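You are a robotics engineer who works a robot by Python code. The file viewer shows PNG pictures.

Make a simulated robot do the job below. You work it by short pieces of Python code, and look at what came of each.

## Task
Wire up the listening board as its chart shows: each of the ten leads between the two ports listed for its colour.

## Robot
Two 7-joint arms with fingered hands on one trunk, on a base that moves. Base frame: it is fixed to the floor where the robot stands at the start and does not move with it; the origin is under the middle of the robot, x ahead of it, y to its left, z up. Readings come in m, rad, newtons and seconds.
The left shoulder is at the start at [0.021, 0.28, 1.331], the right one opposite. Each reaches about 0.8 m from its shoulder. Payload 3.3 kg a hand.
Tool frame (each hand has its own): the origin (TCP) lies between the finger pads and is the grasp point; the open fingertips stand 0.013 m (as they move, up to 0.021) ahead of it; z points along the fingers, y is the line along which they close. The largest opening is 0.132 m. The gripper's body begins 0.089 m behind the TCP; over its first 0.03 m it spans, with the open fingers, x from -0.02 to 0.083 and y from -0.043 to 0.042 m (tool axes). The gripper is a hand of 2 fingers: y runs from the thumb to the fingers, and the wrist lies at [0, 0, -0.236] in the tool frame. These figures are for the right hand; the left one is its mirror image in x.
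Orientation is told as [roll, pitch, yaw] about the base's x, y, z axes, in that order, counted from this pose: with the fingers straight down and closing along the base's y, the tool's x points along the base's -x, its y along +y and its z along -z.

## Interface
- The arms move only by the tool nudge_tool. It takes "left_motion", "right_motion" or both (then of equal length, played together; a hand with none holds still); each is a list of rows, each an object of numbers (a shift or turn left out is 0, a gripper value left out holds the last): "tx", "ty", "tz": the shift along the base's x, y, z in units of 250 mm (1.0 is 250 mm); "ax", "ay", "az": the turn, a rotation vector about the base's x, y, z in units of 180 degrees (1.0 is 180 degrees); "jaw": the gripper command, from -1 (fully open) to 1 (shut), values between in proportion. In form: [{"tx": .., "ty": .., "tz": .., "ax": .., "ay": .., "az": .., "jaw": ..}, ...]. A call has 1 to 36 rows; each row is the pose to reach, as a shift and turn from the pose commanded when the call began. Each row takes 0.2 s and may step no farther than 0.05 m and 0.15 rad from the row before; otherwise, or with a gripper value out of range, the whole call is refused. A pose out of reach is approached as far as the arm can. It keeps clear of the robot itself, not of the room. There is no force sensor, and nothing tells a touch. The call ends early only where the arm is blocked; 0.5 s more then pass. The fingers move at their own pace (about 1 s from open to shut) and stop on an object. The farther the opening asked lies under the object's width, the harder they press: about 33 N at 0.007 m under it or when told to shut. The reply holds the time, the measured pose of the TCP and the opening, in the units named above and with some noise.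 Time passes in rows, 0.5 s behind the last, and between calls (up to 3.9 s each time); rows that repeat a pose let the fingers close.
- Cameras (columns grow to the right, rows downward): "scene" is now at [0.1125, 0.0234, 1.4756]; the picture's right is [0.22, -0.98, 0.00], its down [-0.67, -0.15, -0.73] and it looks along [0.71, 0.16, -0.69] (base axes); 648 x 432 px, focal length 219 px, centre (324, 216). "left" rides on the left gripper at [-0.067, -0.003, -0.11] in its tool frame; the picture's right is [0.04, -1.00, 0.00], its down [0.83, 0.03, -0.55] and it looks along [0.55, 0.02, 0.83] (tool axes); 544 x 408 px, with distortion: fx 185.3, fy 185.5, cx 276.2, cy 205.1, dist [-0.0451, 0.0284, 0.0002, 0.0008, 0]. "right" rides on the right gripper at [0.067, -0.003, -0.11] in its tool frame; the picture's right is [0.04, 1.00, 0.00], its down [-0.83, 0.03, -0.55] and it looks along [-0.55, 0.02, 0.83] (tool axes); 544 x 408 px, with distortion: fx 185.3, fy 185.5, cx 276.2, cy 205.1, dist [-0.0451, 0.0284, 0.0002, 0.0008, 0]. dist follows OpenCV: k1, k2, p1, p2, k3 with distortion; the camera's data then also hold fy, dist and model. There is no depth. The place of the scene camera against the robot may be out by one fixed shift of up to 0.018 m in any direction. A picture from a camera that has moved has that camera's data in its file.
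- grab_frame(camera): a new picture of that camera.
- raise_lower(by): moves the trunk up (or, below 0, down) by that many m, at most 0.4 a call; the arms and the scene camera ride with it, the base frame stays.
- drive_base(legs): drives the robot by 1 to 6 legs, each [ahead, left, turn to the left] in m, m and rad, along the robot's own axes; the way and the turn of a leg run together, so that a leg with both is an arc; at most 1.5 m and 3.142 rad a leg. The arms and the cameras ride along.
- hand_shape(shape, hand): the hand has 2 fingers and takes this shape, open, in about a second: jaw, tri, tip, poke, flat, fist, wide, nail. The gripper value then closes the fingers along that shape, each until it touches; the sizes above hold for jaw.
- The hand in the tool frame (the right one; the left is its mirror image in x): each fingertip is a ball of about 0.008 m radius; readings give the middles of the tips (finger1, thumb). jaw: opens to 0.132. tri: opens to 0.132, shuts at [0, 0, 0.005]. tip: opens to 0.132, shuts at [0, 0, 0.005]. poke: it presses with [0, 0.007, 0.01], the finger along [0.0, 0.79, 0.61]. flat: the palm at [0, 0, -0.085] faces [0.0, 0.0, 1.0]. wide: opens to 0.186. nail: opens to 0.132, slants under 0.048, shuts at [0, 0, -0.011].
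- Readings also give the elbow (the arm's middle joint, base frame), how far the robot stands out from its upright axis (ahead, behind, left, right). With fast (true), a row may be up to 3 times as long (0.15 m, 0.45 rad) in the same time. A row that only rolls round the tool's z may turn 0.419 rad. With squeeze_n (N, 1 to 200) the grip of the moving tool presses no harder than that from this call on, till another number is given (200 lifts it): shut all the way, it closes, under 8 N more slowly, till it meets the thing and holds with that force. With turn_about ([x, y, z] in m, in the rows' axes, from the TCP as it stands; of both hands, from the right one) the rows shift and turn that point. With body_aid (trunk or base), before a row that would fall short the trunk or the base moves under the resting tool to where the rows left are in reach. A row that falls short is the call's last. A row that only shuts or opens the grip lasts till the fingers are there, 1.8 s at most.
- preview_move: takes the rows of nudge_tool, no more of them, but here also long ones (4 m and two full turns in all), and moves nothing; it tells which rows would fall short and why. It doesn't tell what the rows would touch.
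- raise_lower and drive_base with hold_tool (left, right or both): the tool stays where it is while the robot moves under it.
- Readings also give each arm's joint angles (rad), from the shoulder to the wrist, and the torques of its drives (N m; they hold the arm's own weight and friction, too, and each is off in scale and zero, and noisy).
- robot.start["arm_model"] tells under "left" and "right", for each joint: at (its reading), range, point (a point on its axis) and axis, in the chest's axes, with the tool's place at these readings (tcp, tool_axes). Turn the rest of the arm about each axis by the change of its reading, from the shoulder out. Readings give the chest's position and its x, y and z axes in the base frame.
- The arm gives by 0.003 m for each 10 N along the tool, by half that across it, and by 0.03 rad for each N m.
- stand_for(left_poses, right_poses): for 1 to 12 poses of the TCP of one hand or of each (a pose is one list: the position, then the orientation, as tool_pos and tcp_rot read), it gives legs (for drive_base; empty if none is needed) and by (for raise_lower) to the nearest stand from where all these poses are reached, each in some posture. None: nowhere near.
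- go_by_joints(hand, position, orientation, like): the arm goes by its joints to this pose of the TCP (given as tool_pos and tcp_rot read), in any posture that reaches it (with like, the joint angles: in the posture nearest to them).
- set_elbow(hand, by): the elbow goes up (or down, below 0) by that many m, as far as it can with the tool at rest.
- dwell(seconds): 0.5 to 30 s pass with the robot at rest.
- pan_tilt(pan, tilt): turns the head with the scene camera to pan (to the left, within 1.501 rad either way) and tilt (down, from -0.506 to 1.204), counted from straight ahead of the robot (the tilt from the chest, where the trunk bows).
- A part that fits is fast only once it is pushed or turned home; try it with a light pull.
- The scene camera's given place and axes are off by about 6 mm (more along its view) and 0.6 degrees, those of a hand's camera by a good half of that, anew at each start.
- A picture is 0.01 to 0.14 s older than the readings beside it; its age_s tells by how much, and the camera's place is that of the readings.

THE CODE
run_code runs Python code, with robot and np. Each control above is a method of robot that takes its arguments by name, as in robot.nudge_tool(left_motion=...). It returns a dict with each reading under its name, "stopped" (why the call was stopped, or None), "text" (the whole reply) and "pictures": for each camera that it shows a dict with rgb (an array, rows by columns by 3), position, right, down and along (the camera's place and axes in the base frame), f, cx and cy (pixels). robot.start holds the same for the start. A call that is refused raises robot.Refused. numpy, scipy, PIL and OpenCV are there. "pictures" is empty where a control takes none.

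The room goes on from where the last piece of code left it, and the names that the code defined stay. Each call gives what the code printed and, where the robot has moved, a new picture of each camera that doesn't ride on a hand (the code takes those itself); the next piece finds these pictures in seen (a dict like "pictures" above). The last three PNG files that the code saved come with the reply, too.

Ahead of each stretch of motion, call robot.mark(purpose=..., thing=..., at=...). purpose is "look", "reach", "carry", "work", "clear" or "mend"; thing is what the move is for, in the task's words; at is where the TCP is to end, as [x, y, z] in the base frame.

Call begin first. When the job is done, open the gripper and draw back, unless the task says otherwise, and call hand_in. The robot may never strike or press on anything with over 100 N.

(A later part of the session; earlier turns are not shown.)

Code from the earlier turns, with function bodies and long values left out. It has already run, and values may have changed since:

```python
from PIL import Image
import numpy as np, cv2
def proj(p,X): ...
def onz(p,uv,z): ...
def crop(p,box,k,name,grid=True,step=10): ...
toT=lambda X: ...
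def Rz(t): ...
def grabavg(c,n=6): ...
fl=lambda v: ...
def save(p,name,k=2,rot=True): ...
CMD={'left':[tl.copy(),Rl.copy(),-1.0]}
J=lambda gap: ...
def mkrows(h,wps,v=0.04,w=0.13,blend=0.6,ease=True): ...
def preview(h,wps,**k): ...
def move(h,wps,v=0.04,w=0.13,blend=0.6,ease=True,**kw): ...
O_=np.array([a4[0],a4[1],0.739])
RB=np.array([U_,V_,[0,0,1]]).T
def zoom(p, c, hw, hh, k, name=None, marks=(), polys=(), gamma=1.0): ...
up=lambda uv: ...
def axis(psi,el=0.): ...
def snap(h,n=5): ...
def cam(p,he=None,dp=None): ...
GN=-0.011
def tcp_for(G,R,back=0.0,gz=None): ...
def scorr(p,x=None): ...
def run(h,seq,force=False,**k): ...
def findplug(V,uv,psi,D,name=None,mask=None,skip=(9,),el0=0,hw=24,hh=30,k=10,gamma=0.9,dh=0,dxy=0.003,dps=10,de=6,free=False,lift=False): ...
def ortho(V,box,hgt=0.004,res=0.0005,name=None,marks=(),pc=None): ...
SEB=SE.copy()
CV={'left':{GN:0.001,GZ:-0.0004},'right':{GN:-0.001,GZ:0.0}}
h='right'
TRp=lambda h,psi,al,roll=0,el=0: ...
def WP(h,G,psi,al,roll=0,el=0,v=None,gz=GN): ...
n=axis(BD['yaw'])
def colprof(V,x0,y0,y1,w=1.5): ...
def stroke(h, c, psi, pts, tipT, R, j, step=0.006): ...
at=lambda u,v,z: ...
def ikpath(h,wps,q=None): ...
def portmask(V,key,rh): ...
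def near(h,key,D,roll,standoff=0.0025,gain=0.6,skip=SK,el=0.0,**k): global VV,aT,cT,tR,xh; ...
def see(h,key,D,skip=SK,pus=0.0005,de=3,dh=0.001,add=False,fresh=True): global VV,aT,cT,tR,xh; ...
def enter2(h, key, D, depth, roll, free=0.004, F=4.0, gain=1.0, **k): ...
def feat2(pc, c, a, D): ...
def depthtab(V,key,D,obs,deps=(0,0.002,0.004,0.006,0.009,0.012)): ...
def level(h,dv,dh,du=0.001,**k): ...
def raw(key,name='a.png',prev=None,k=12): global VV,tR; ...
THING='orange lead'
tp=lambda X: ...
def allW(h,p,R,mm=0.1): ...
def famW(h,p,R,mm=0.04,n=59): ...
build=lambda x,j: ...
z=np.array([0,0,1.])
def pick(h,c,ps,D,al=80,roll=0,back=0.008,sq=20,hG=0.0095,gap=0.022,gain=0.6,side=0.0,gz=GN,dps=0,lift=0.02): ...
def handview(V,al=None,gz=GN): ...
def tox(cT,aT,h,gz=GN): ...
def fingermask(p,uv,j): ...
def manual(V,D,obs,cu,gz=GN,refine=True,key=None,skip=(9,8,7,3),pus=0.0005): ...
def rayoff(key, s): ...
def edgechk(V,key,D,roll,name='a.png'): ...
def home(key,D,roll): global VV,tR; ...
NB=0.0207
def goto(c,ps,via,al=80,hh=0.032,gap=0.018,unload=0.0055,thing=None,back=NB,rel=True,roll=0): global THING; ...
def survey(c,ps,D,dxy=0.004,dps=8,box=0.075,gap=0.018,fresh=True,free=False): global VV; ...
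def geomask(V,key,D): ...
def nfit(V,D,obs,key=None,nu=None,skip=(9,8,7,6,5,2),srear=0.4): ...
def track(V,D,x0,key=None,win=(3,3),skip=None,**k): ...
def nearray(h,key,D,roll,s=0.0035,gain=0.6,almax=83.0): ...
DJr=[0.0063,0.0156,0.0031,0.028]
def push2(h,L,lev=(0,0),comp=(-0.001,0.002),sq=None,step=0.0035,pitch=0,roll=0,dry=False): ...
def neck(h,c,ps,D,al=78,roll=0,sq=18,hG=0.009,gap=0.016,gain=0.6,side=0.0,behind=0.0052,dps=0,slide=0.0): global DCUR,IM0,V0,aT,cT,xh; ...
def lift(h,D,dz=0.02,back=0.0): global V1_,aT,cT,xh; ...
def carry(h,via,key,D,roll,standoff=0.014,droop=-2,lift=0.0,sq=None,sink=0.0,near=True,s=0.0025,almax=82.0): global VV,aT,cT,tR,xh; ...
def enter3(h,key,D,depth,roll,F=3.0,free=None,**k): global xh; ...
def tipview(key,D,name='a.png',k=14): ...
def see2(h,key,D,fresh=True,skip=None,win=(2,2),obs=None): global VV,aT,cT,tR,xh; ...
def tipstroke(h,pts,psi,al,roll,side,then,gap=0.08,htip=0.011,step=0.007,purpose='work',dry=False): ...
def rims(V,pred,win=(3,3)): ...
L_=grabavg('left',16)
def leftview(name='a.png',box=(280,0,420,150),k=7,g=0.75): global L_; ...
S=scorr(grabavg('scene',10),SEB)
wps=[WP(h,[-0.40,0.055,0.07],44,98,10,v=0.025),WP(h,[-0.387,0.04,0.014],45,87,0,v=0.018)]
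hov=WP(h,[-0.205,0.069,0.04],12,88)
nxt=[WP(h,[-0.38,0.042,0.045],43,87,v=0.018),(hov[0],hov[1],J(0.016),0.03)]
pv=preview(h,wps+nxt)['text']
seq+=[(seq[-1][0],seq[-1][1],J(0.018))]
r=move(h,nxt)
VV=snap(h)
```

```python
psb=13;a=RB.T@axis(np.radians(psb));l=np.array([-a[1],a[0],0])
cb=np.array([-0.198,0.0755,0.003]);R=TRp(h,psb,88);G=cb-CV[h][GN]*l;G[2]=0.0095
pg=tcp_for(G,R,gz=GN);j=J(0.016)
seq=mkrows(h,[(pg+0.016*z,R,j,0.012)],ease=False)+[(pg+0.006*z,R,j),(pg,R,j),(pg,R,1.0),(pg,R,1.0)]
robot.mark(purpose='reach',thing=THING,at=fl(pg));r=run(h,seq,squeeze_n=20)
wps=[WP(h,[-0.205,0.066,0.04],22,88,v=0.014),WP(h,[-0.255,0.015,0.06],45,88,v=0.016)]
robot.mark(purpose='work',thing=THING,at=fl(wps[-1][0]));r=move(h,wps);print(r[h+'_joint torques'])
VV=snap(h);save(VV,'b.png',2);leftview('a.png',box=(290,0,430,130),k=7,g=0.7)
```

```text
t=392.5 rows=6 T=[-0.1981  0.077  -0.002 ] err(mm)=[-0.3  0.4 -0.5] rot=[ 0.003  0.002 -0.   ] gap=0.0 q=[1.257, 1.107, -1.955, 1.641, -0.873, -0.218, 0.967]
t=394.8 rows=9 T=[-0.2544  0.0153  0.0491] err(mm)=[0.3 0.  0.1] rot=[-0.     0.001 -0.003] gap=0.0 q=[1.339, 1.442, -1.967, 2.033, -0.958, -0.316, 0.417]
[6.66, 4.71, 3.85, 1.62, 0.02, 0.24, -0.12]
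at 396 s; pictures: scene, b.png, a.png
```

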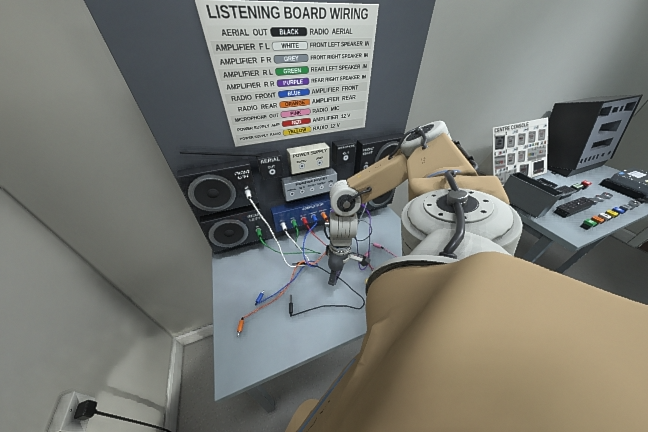

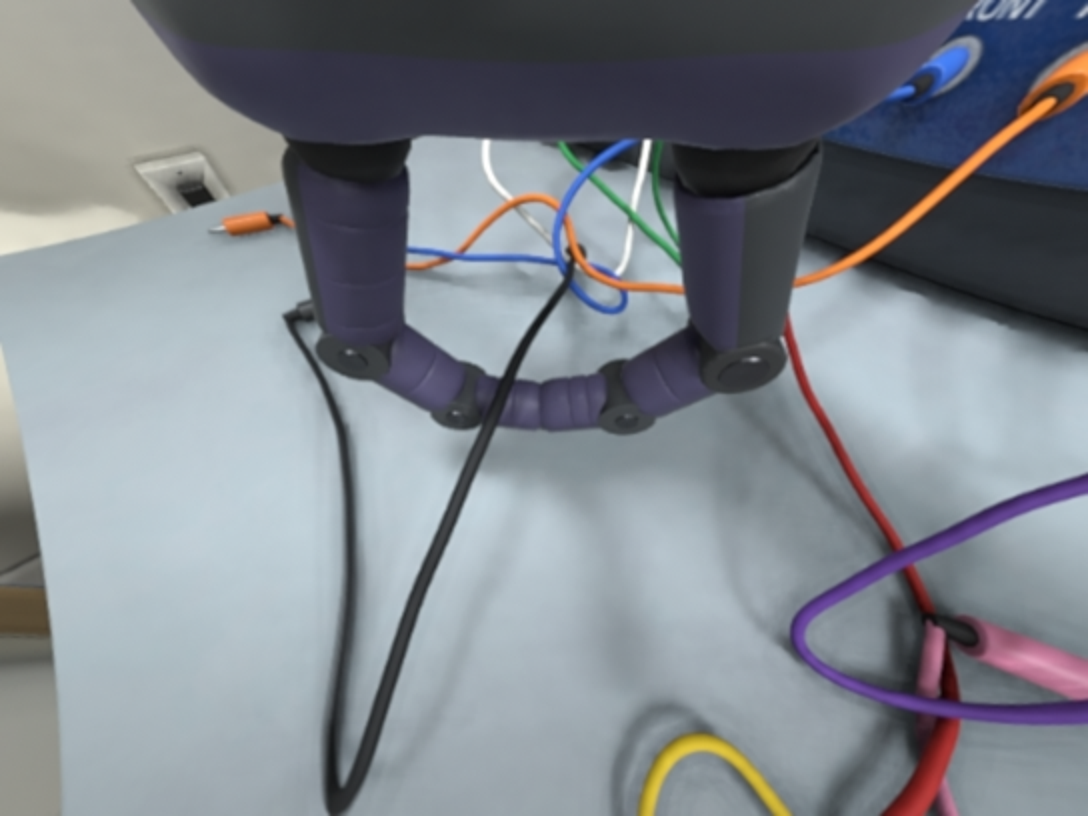

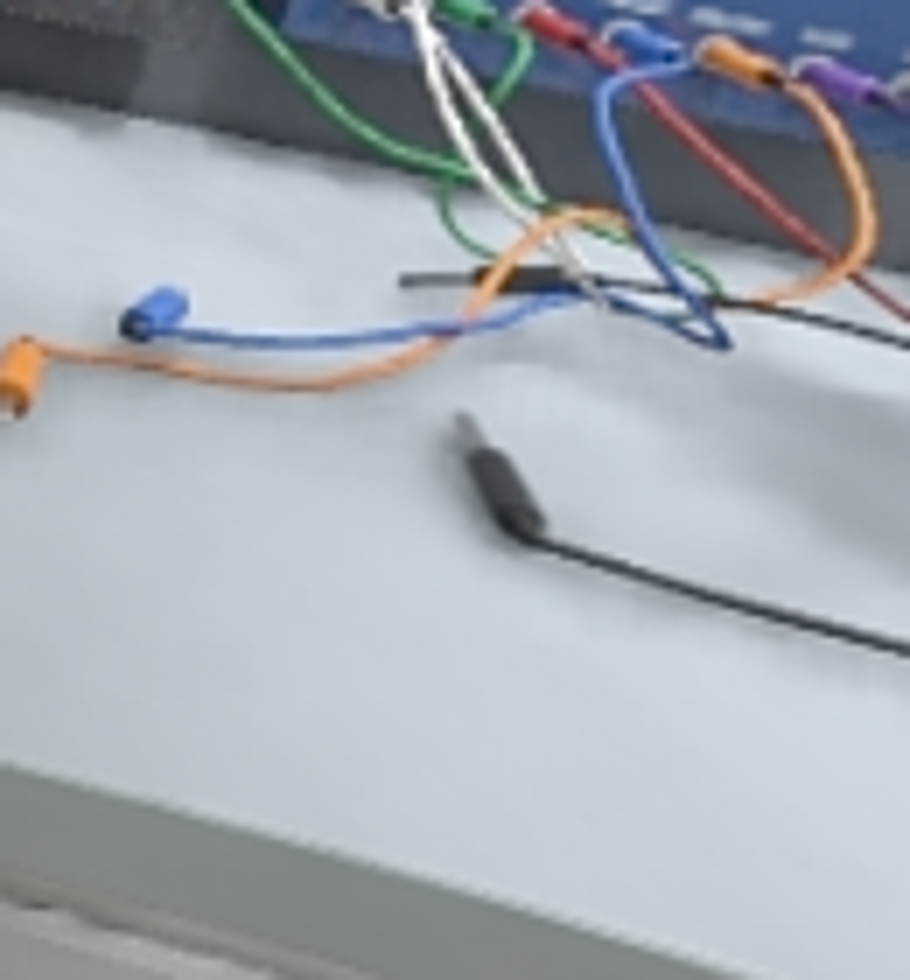

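```python
w=WP(h,[-0.235,0.042,0.052],36,88)
robot.mark(purpose='mend',thing=THING,at=fl(w[0]))
p0,R0g,_=CMD[h];seq=mkrows(h,[(w[0],w[1],J(0.042),0.012)],ease=False);seq+=[seq[-1]];r=run(h,seq)
VV=snap(h);save(VV,'b.png',2);leftview('a.png',box=(290,-0,430,130),k=7,g=0.7)
S=scorr(grabavg('scene',6),SEB);crop(S,(250,225,385,335),7,'c.png')
```

```text
t=397.0 rows=4 T=[-0.2344  0.0434  0.0399] err(mm)=[ 0.3  1.1 -1.1] rot=[ 0.003 -0.001  0.003] gap=0.0457 q=[1.321, 1.323, -1.939, 1.934, -0.96, -0.291, 0.604]
at 398 s; pictures: scene, b.png, a.png, c.png
```

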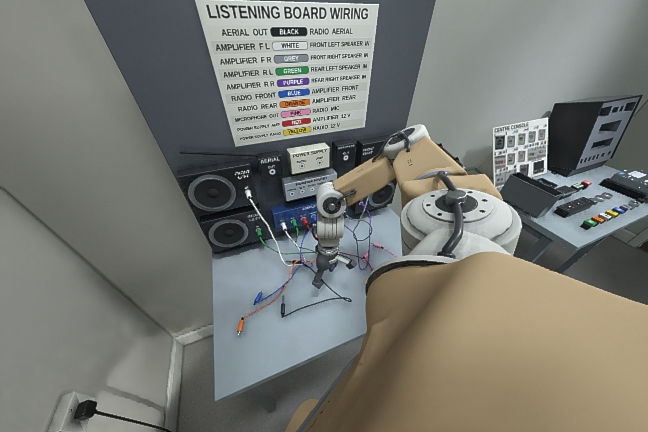

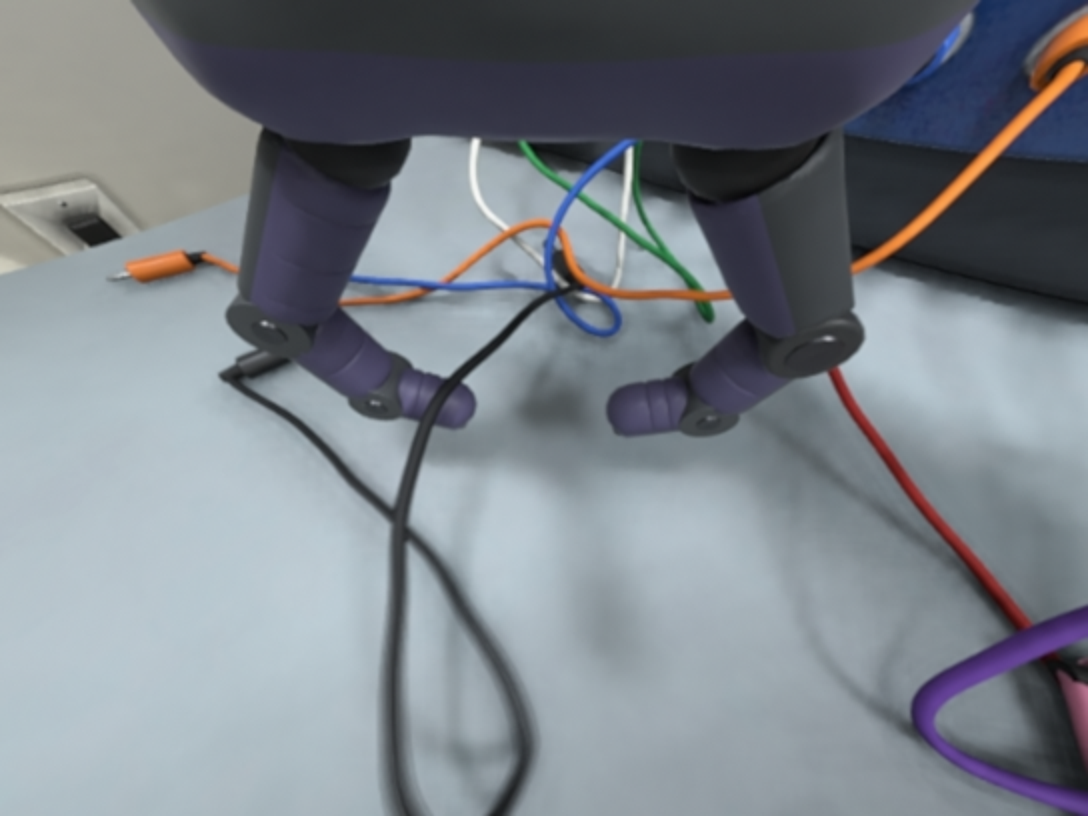

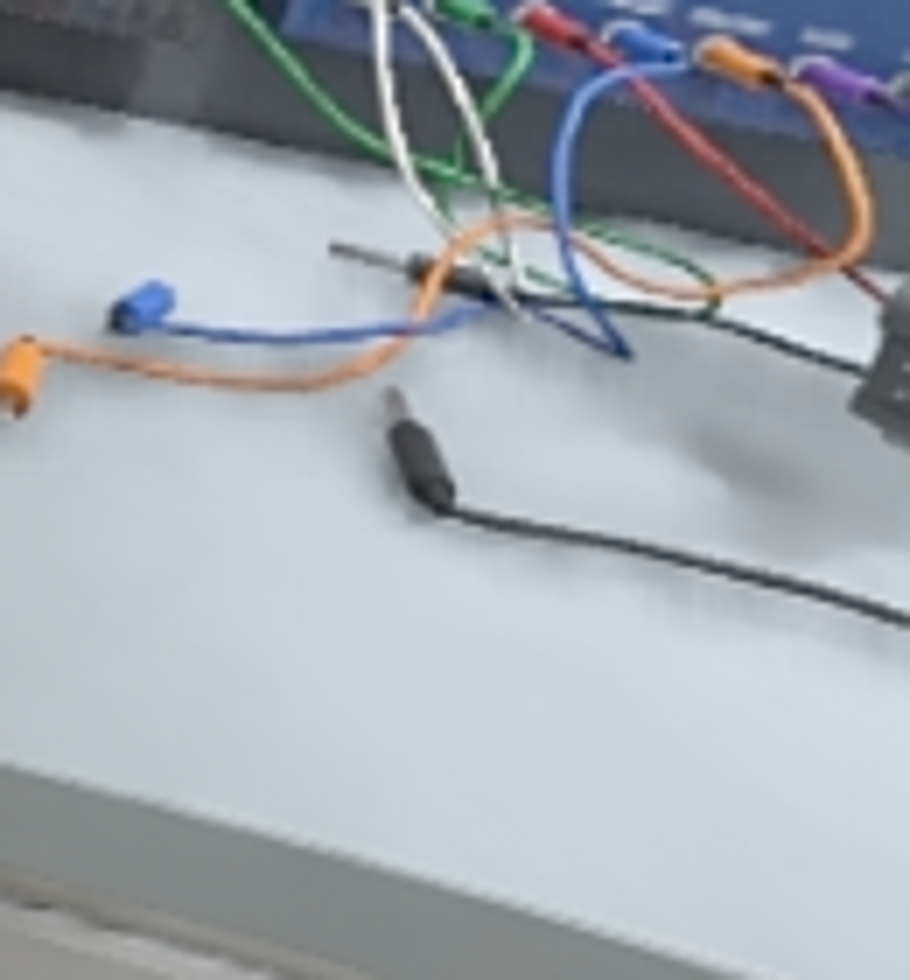

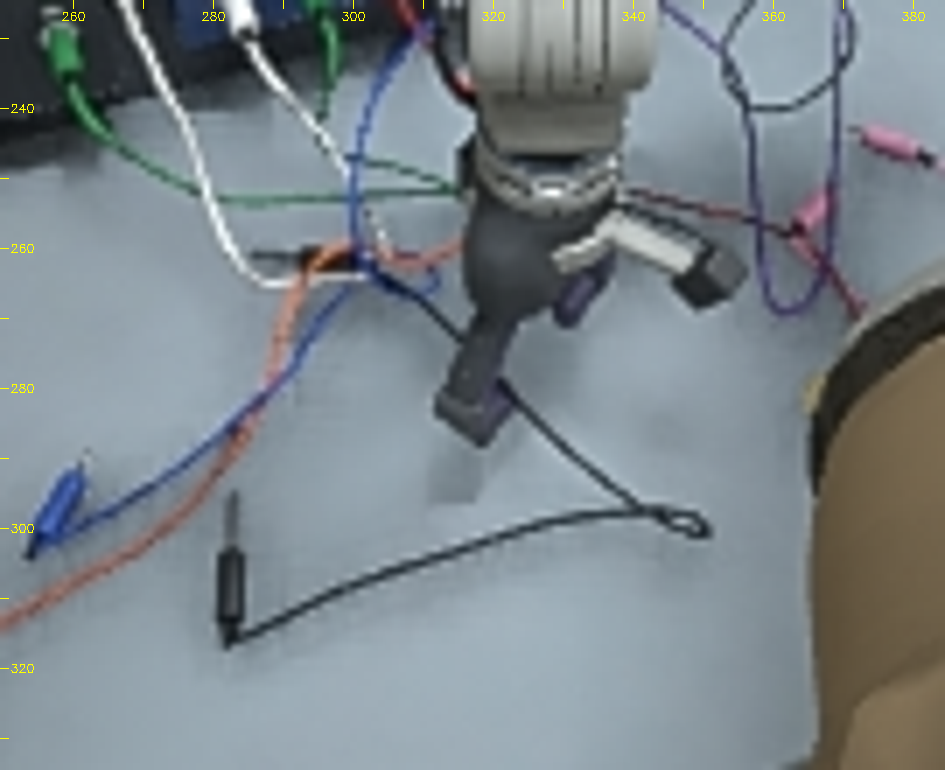

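```python
w=WP(h,[-0.228,0.05,0.052],32,88,8)
robot.mark(purpose='mend',thing=THING,at=fl(w[0]))
seq=mkrows(h,[(w[0],w[1],J(0.088),0.012)],ease=False);seq+=[seq[-1]]*2;r=run(h,seq)
VV=snap(h);save(VV,'b.png',2);leftview('a.png',box=(290,-0,430,130),k=7,g=0.7)
S=scorr(grabavg('scene',6),SEB);crop(S,(250,225,385,335),7,'c.png')
```

```text
t=399.3 rows=4 T=[-0.2289  0.0527  0.0411] err(mm)=[-0.4  1.2 -0. ] rot=[0.006 0.001 0.001] gap=0.0856 q=[1.302, 1.368, -1.915, 1.843, -0.867, -0.11, 0.546]
at 399 s; pictures: scene, b.png, a.png, c.png
```

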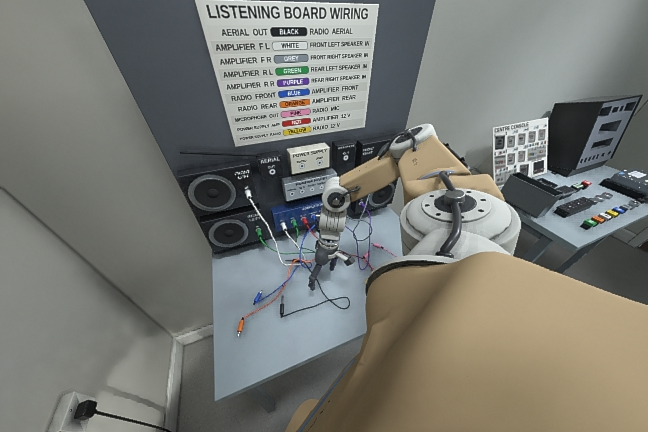

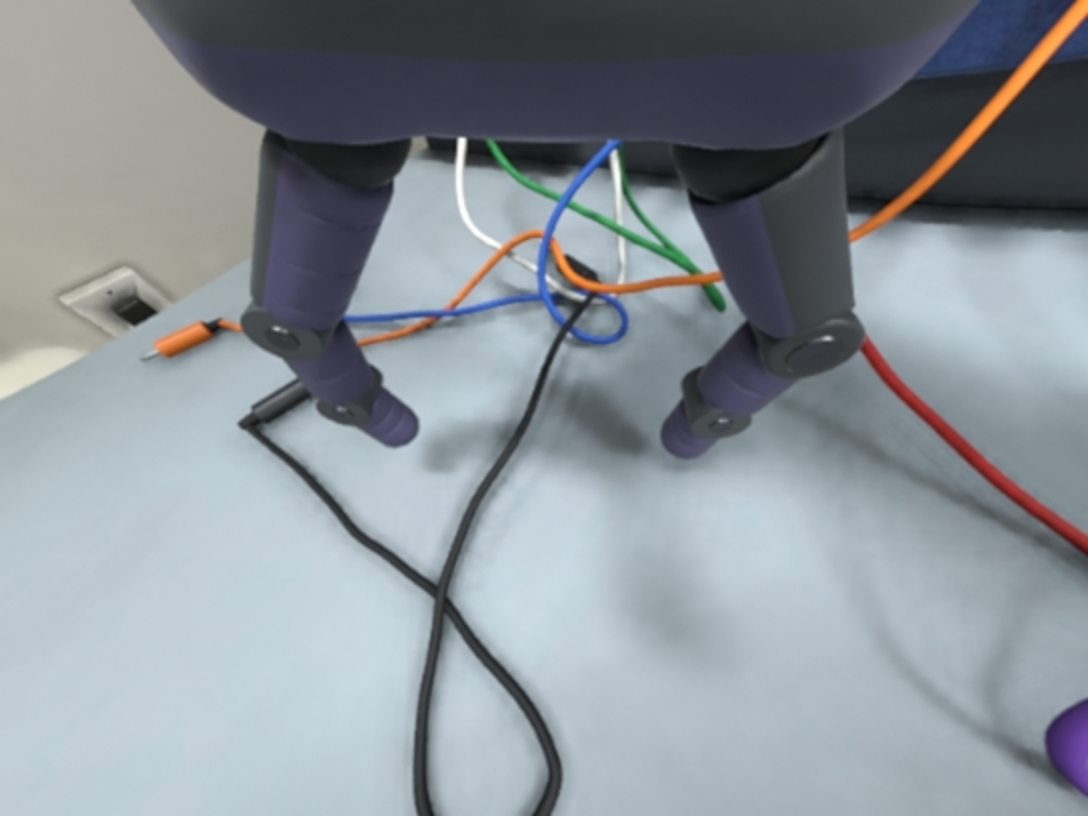

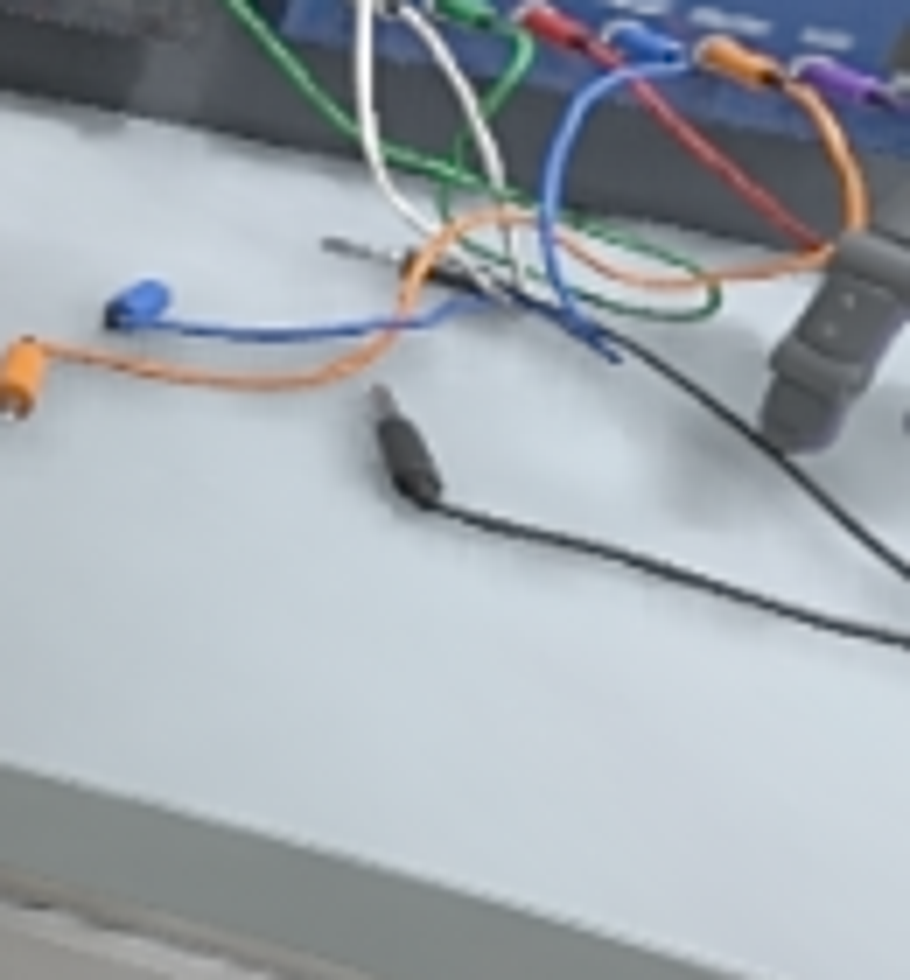

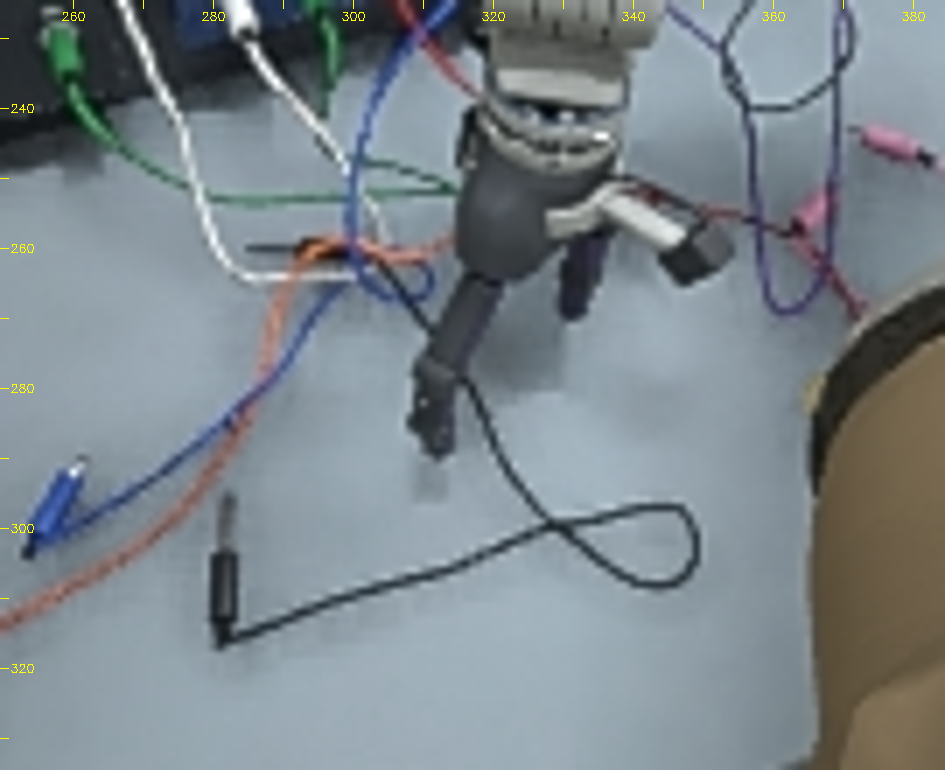

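```python
from scipy.ndimage import map_coordinates
def samp(pc,X):
    uv=np.array([proj(pc,x) for x in X]);g=pc['rgb'].mean(2);return map_coordinates(g,[uv[:,1],uv[:,0]],order=1)
pc=cam(VV);Lc=dict(L_);hs=np.arange(-0.004,0.045,0.0005)
for x,y in[(570,325),(548,362),(530,410),(508,450),(482,490),(462,535),(447,575)]:
    uv=up(np.array([x/2-0.25,y/2-0.25]));X=np.array([onz(pc,uv,O_[2]+hh) for hh in hs])
    gl=samp(Lc,X);gs=samp(S,X);i=np.argmin(gl);k=np.argmin(gs)
    print((x,y),'left',toT(X[i]).round(4),round(gl[i]),'scene',toT(X[k]).round(4),round(gs[k]))
```

```text
(570, 325) left [-0.1691  0.0772  0.026 ] 54 scene [-0.1627  0.0816  0.019 ] 54
(548, 362) left [-0.2056  0.0634  0.043 ] 43 scene [-0.1906  0.0763  0.0215] 60
(530, 410) left [-0.2165  0.0685  0.021 ] 48 scene [-0.2135  0.0717  0.015 ] 51
(508, 450) left [-0.2408  0.0588  0.0335] 0 scene [-0.2343  0.0687  0.014 ] 70
(482, 490) left [-0.2547  0.065   0.018 ] 0 scene [-0.2535  0.0683  0.0115] 103
(462, 535) left [-0.2708  0.0703 -0.0035] 0 scene [-0.2715  0.0648  0.0085] 79
(447, 575) left [-0.2862  0.0653 -0.004 ] 0 scene [-0.2857  0.0606  0.007 ] 100
at 399 s; pictures: none, as the robot has not moved
```

```python
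hs=np.arange(-0.012,0.03,0.0005)
for x,y in[(290,462),(330,500),(365,540),(410,572),(490,662),(540,722),(435,650),(422,740)]:
    uv=up(np.array([x/2-0.25,y/2-0.25]));X=np.array([onz(pc,uv,O_[2]+hh) for hh in hs])
    gl=samp(Lc,X);gs=samp(S,X);i=np.argmin(gl);k=np.argmin(gs)
    print((x,y),'left',toT(X[i]).round(4),round(gl[i]),'scene',toT(X[k]).round(4),round(gs[k]))
hs=np.arange(0.005,0.03,0.0005)
for x,y in[(556,347),(540,385),(530,410),(522,427)]:
    uv=up(np.array([x/2-0.25,y/2-0.25]));X=np.array([onz(pc,uv,O_[2]+hh) for hh in hs])
    gl=samp(Lc,X);gs=samp(S,X);i=np.argmin(gl);k=np.argmin(gs)
    print((x,y),'left',toT(X[i]).round(4),round(gl[i]),'scene',toT(X[k]).round(4),round(gs[k]))
```

```text
(290, 462) left [-0.2911  0.154   0.014 ] 54 scene [-0.2918  0.1626  0.0065] 65
(330, 500) left [-0.292   0.1219  0.0125] 69 scene [-0.2929  0.13    0.0035] 70
(365, 540) left [-0.2943  0.0948  0.0125] 0 scene [-0.2952  0.1001  0.005 ] 58
(410, 572) left [-0.2948  0.0834 -0.012 ] 0 scene [-0.2913  0.0649  0.0235] 68
(490, 662) left [-0.2998  0.0345 -0.012 ] 0 scene [-0.2976  0.0309  0.005 ] 75
(540, 722) left [-0.3031  0.0099 -0.012 ] 0 scene [-0.3009  0.0091  0.0025] 59
(435, 650) left [-0.3091  0.0545 -0.012 ] 0 scene [-0.3034  0.0443  0.018 ] 69
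(422, 740) left [-0.3302  0.0403 -0.012 ] 0 scene [-0.3255  0.0367  0.0025] 70
(556, 347) left [-0.1839  0.0757  0.0255] 39 scene [-0.1789  0.0797  0.019 ] 63
(540, 385) left [-0.2083  0.0675  0.0295] 45 scene [-0.1988  0.0766  0.0135] 62
(530, 410) left [-0.2165  0.0685  0.021 ] 48 scene [-0.2135  0.0717  0.015 ] 51
(522, 427) left [-0.2244  0.0673  0.0195] 49 scene [-0.2225  0.0697  0.015 ] 48
at 399 s; pictures: none, as the robot has not moved
```

```python
psb=14;a=RB.T@axis(np.radians(psb));l=np.array([-a[1],a[0],0])
cb=np.array([-0.2125,0.0725,0.013]);R=TRp(h,psb,88);G=cb-CV[h][GN]*l;G[2]=0.0168
pg=tcp_for(G,R,gz=GN);j=J(0.016)
seq=mkrows(h,[(pg+0.022*z,R,j,0.01)],ease=False);seq+=[seq[-1]]*max(0,6-len(seq))+[(pg+0.012*z,R,j),(pg+0.003*z,R,j),(pg,R,j),(pg,R,1.0),(pg,R,1.0)]
robot.mark(purpose='reach',thing=THING,at=fl(pg));r=run(h,seq,squeeze_n=16)
V0=snap(h,4);zoom(V0,(272,190),55,55,8,name='a.png',gamma=0.8);
```

```text
t=402.7 rows=11 T=[-0.2099  0.0717  0.0062] err(mm)=[ 2.5 -1.9  0.4] rot=[0.    0.005 0.002] gap=0.0 q=[1.302, 1.136, -1.995, 1.728, -0.888, -0.246, 0.995]
at 403 s; pictures: scene, a.png
```

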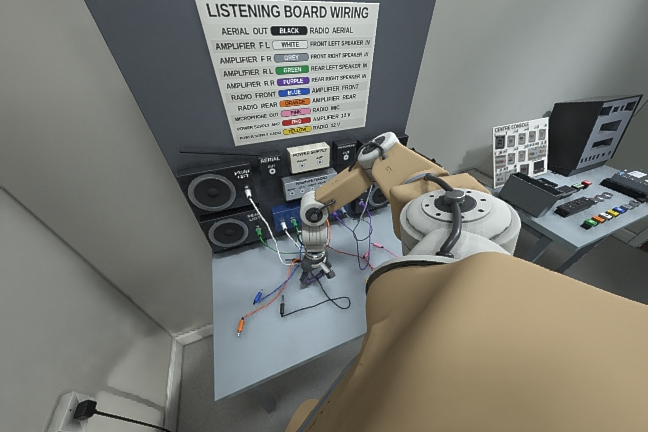

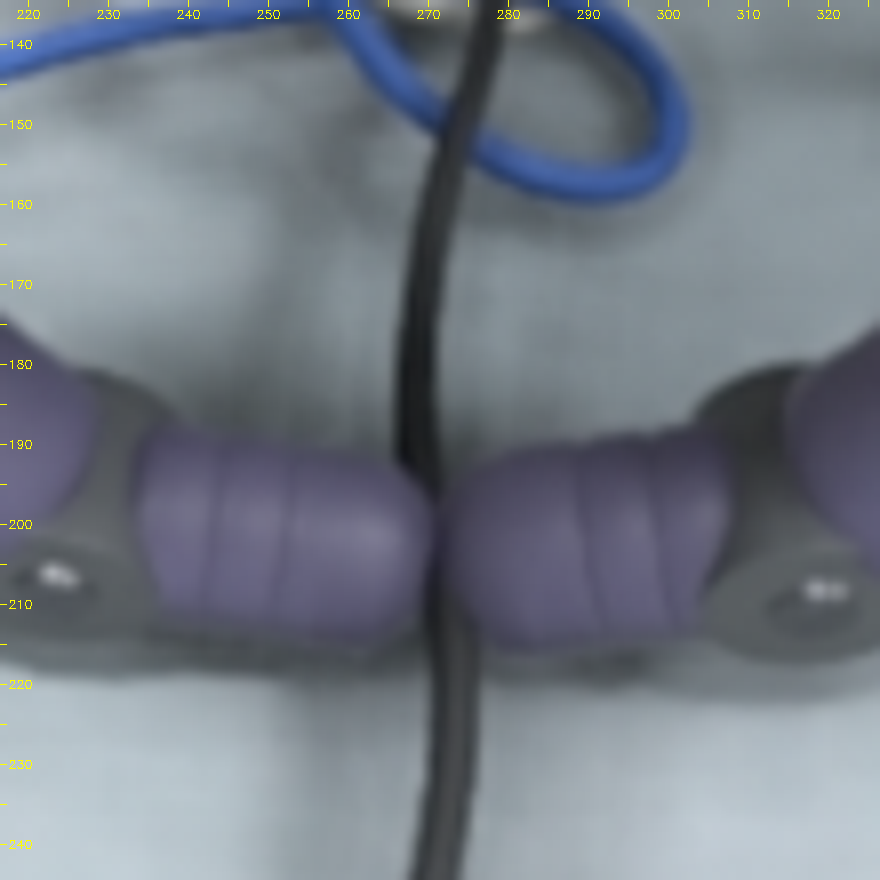

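```python
wps=[WP(h,[-0.215,0.06,0.045],24,88,v=0.014),WP(h,[-0.262,0.005,0.07],48,88,v=0.015)]
robot.mark(purpose='work',thing=THING,at=fl(wps[-1][0]));r=move(h,wps);print(r[h+'_joint torques'])
VV=snap(h);save(VV,'b.png',2);leftview('a.png',box=(290,0,430,130),k=7,g=0.7)
```

```text
t=405.2 rows=10 T=[-0.261   0.0047  0.0592] err(mm)=[ 0.7 -0.5  0.2] rot=[0.002 0.    0.001] gap=0.0 q=[1.395, 1.511, -1.991, 2.1, -0.991, -0.318, 0.358]
[6.81, 2.98, 3.9, 1.42, 0.01, 0.19, -0.06]
at 406 s; pictures: scene, b.png, a.png
```

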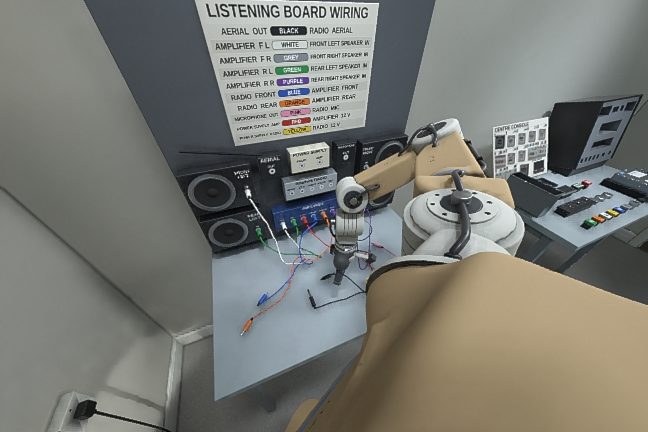

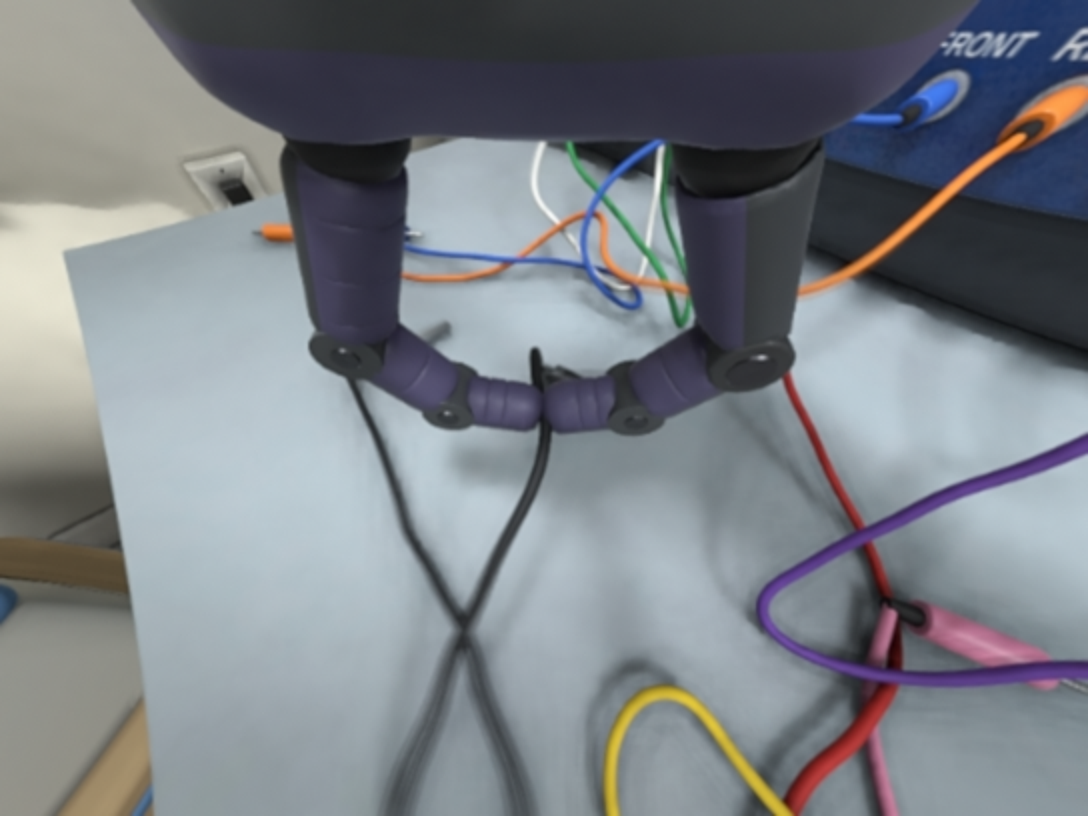

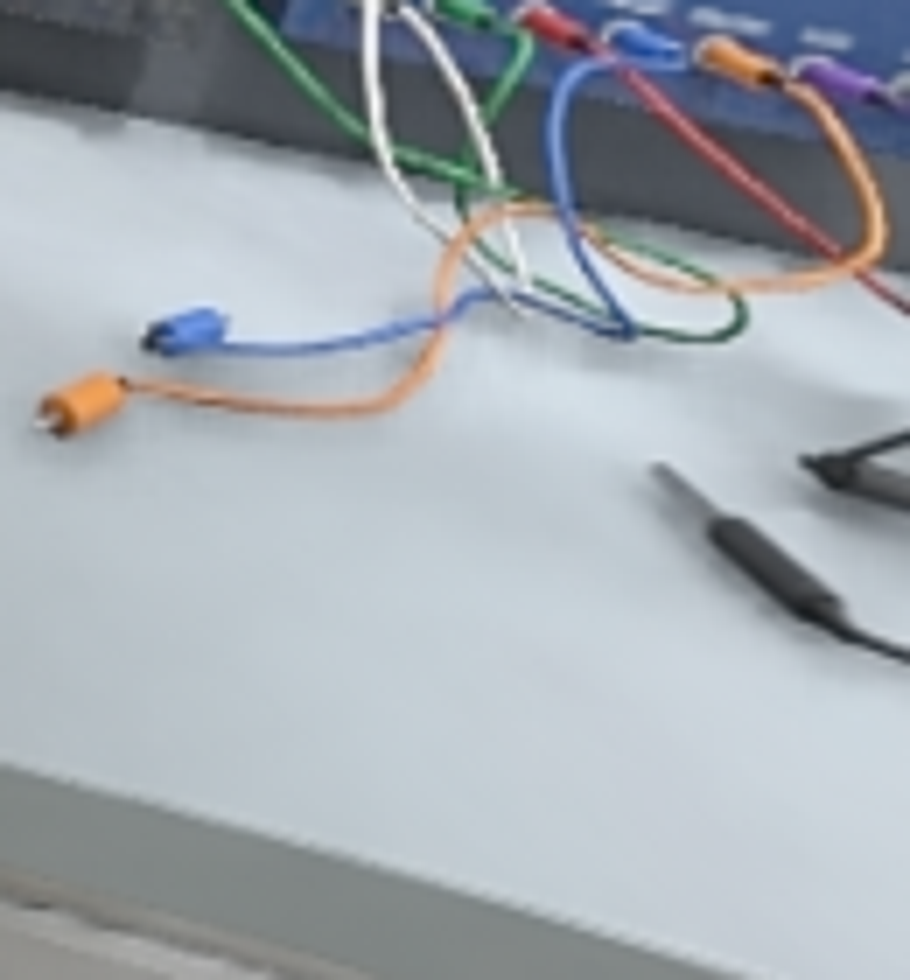

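```python
leftview('a.png',box=(310,0,430,90),k=8,g=0.7)
S=scorr(grabavg('scene',6),SEB);crop(S,(250,225,385,335),7,'b.png')
ortho(VV,(-0.40,-0.12,-0.12,0.2),hgt=0.005,res=0.0004,name='c.png');
```

```text
at 406 s; pictures: a.png, b.png, c.png
```

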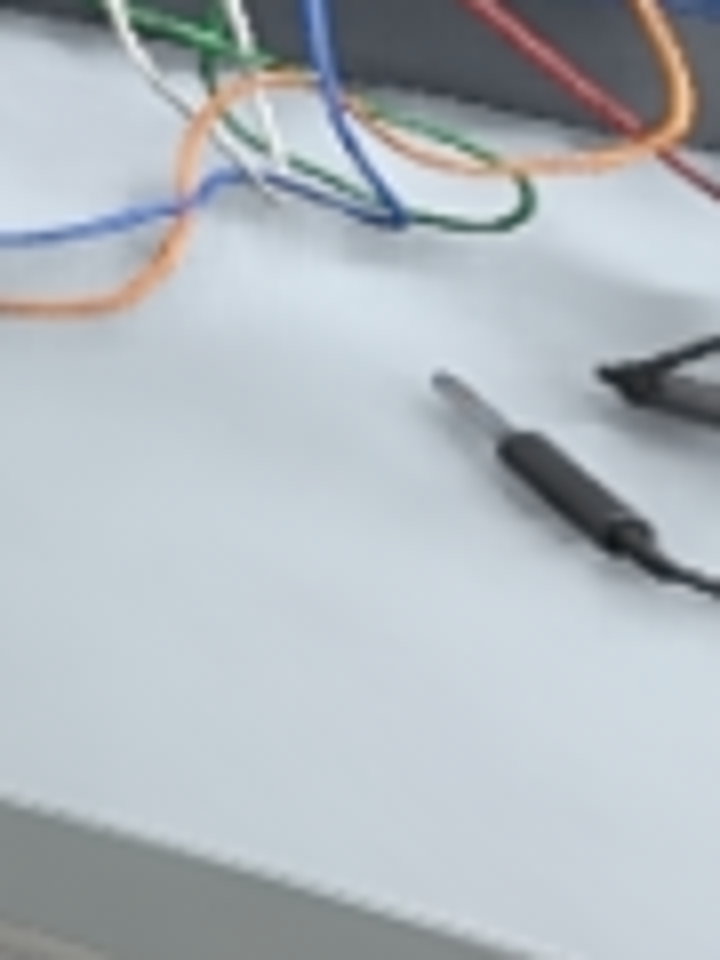

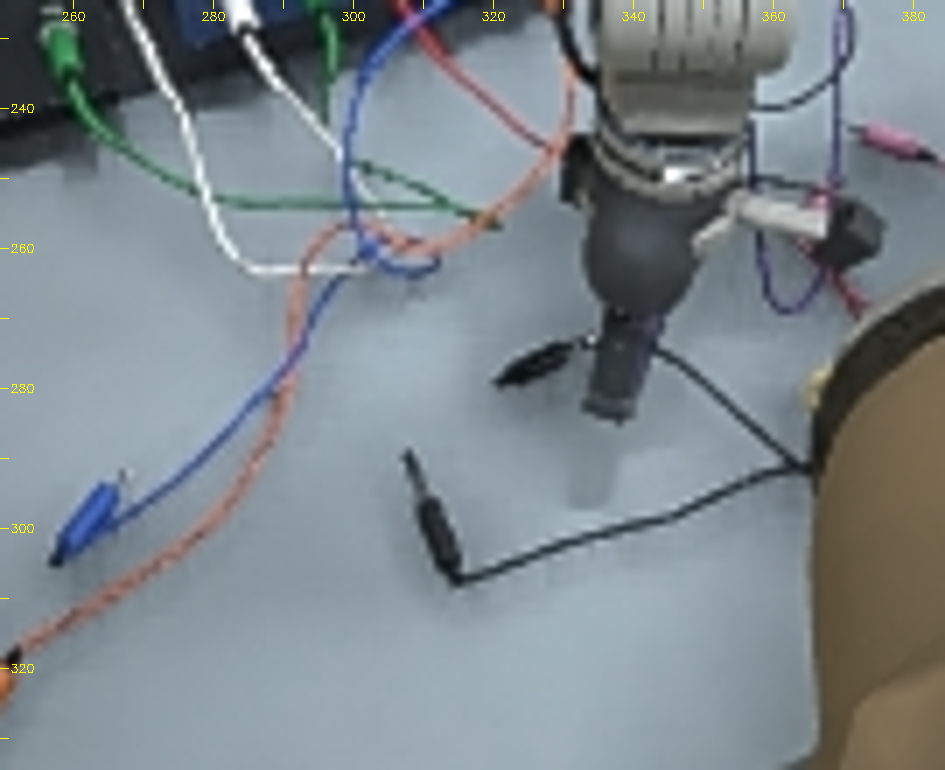

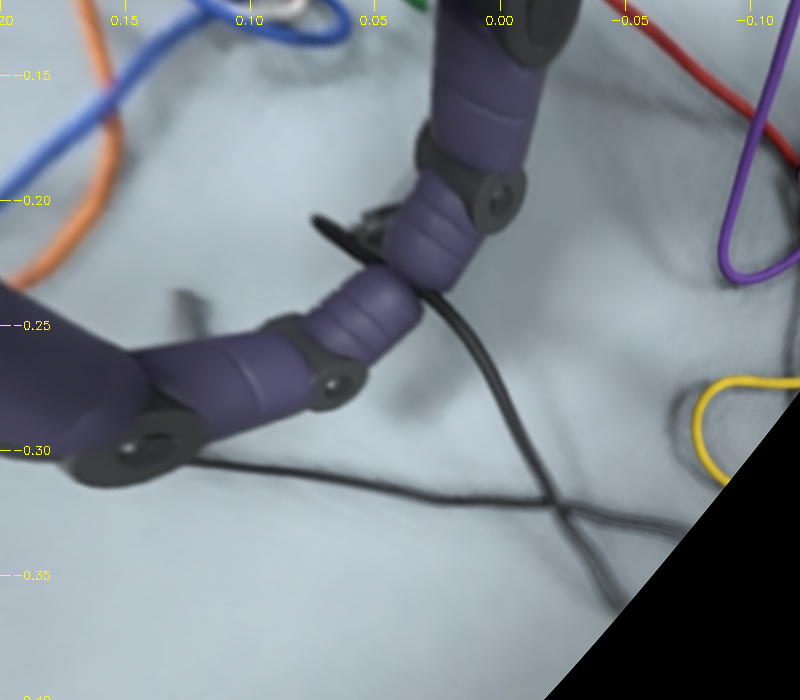

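```python
wps=[WP(h,[-0.295,0.04,0.05],20,90,v=0.018),WP(h,[-0.358,0.055,0.017],-3,93,v=0.016)]
hov=WP(h,[-0.272,0.056,0.036],-15,82)
nxt=[WP(h,[-0.35,0.055,0.042],-5,92,v=0.018),(hov[0],hov[1],J(0.018),0.025)]
ikpath(h,wps+nxt);pv=preview(h,wps+nxt)['text'];print(pv[:200]);assert 'every row' in pv
robot.mark(purpose='carry',thing=THING,at=fl(wps[-1][0]))
r=move(h,wps)
VV=snap(h);save(VV,'b.png',2);S=scorr(grabavg('scene',6),SEB);crop(S,(250,245,385,355),7,'a.png')
```

```text
[-0.295  0.04   0.039] [ 1.3   1.32 -1.97  2.13 -1.   -0.41  1.06] margin 0.38 elbow [-0.28 -0.13  0.45]
[-0.359  0.055  0.006] [ 1.12  1.19 -1.99  2.17 -0.9  -0.54  1.57] margin 0.34 elbow [-0.27 -0.1   0.42]
[-0.35   0.055  0.031] [ 1.18  1.23 -1.94  2.25 -1.01 -0.53  1.67] margin 0.26 elbow [-0.27 -0.11  0.43]
[-0.271  0.056  0.025] [ 1.23  1.2  -1.94  2.09 -1.02 -0.58  1.76] margin 0.42 elbow [-0.26 -0.1   0.43]
every row is in reach
right fingertips at the last pose, as now bent (base frame): [[0.683, 0.263, 0.775], [0.676, 0.251, 0.775]]
t=409.0 rows=11 T=[-0.358   0.0566  0.0053] err(mm)=[ 0.5  1.5 -0.7] rot=[0.004 0.    0.004] gap=0.0 q=[1.171, 1.185, -2.065, 2.169, -0.852, -0.538, 1.553]
at 410 s; pictures: scene, b.png, a.png
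```

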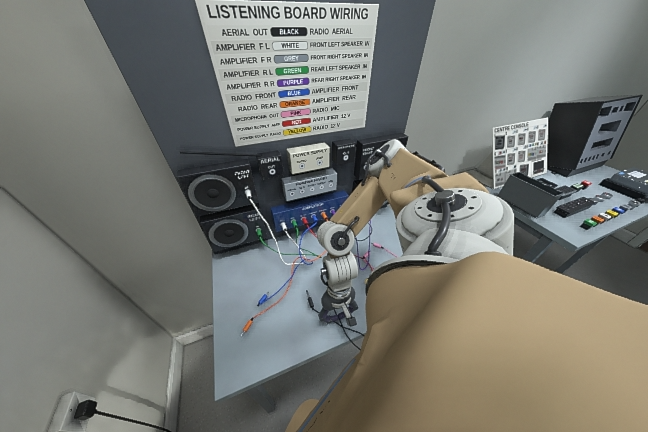

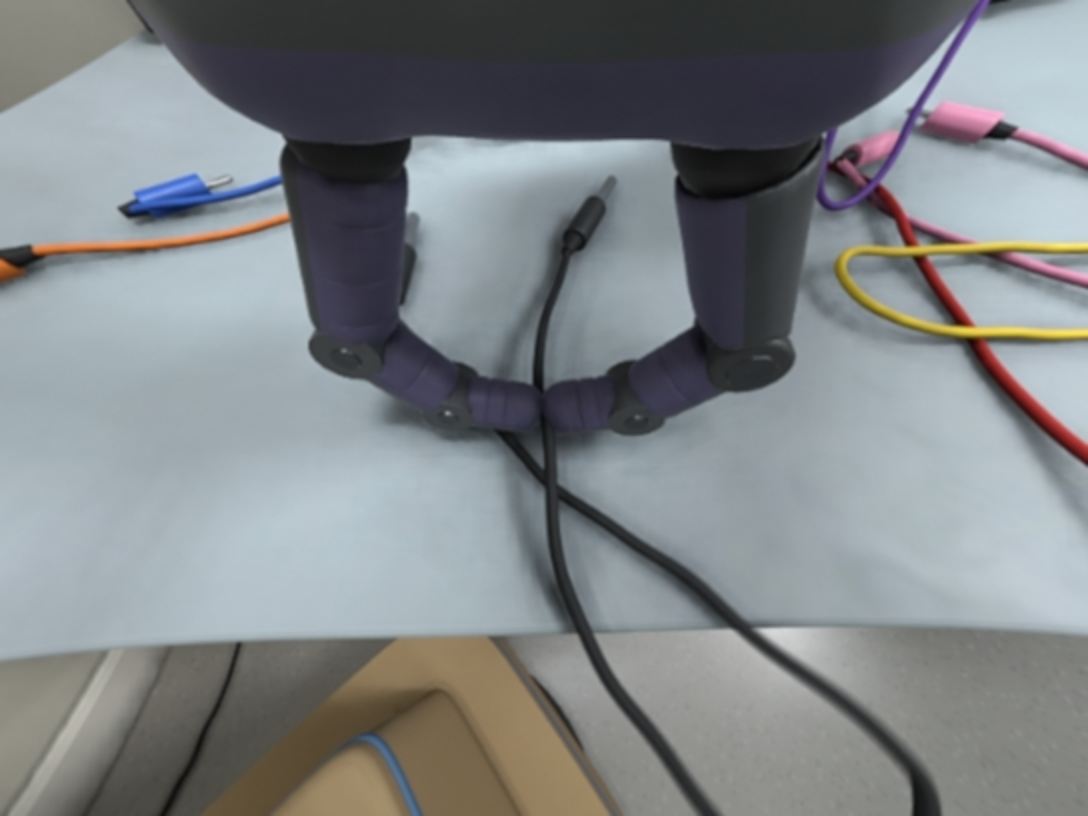

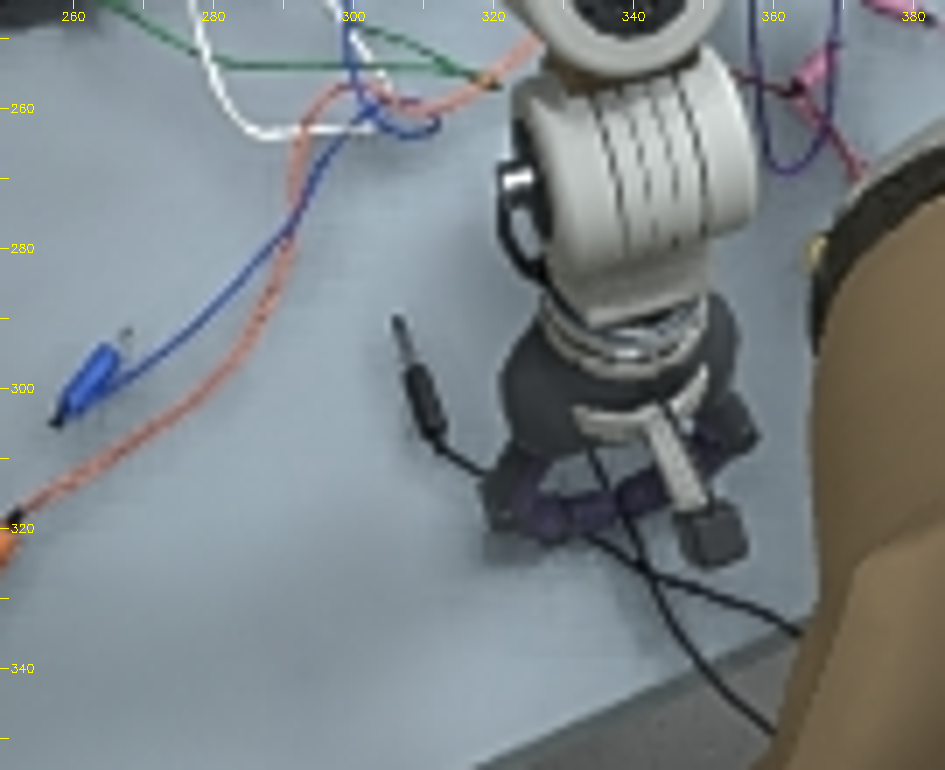

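```python
c,ps,el,im=findplug(VV,(293.5,109.5),-30,DJr,mask=fingermask,skip=(9,8),dxy=0.005,dps=12,de=3,k=8,hw=26,hh=40);Image.fromarray(im).save('c.png')
p0,R0g,_=CMD[h];robot.mark(purpose='clear',thing=THING,at=fl(p0+0.02*z))
a=RB.T@axis(np.radians(ps));l=np.array([-a[1],a[0],0]);G=np.array(c,float)-NB*a-CV[h][GN]*l;G[2]=0.032;w=WP(h,G,ps,80)
wps=[(p0+0.022*z+0.005*n,R0g,J(0.018),0.012),(w[0],w[1],J(0.018),0.022)];ikpath(h,wps)
keep=CMD[h];CMD[h]=[p0,R0g,J(0.018)];seq=[(p0,R0g,J(0.018))]+mkrows(h,wps);CMD[h]=keep
r=run(h,seq)
c,ps,el=survey(c,ps,DJr,dxy=0.005)
```

```text
plug [-0.2457  0.0316  0.0069] psi,el [-25.    0.2] [] rms 0.22 score 54.2
[-0.354  0.055  0.028] [ 1.24  1.22 -2.04  2.23 -0.95 -0.51  1.62] margin 0.29 elbow [-0.27 -0.11  0.44]
[-0.262  0.04   0.021] [ 1.26  1.2  -2.02  2.06 -0.99 -0.6   1.92] margin 0.46 elbow [-0.26 -0.1   0.44]
t=412.9 rows=9 T=[-0.2594  0.0415  0.0207] err(mm)=[ 2.9  1.  -0.5] rot=[-0.003  0.002 -0.   ] gap=0.0186 q=[1.316, 1.197, -2.073, 2.072, -0.986, -0.592, 1.927]
plug [-0.2418  0.038   0.0069] psi,el [-25.3   0.5] [] rms 0.22 score 46.3
at 413 s; pictures: scene, c.png, a.png, b.png
```

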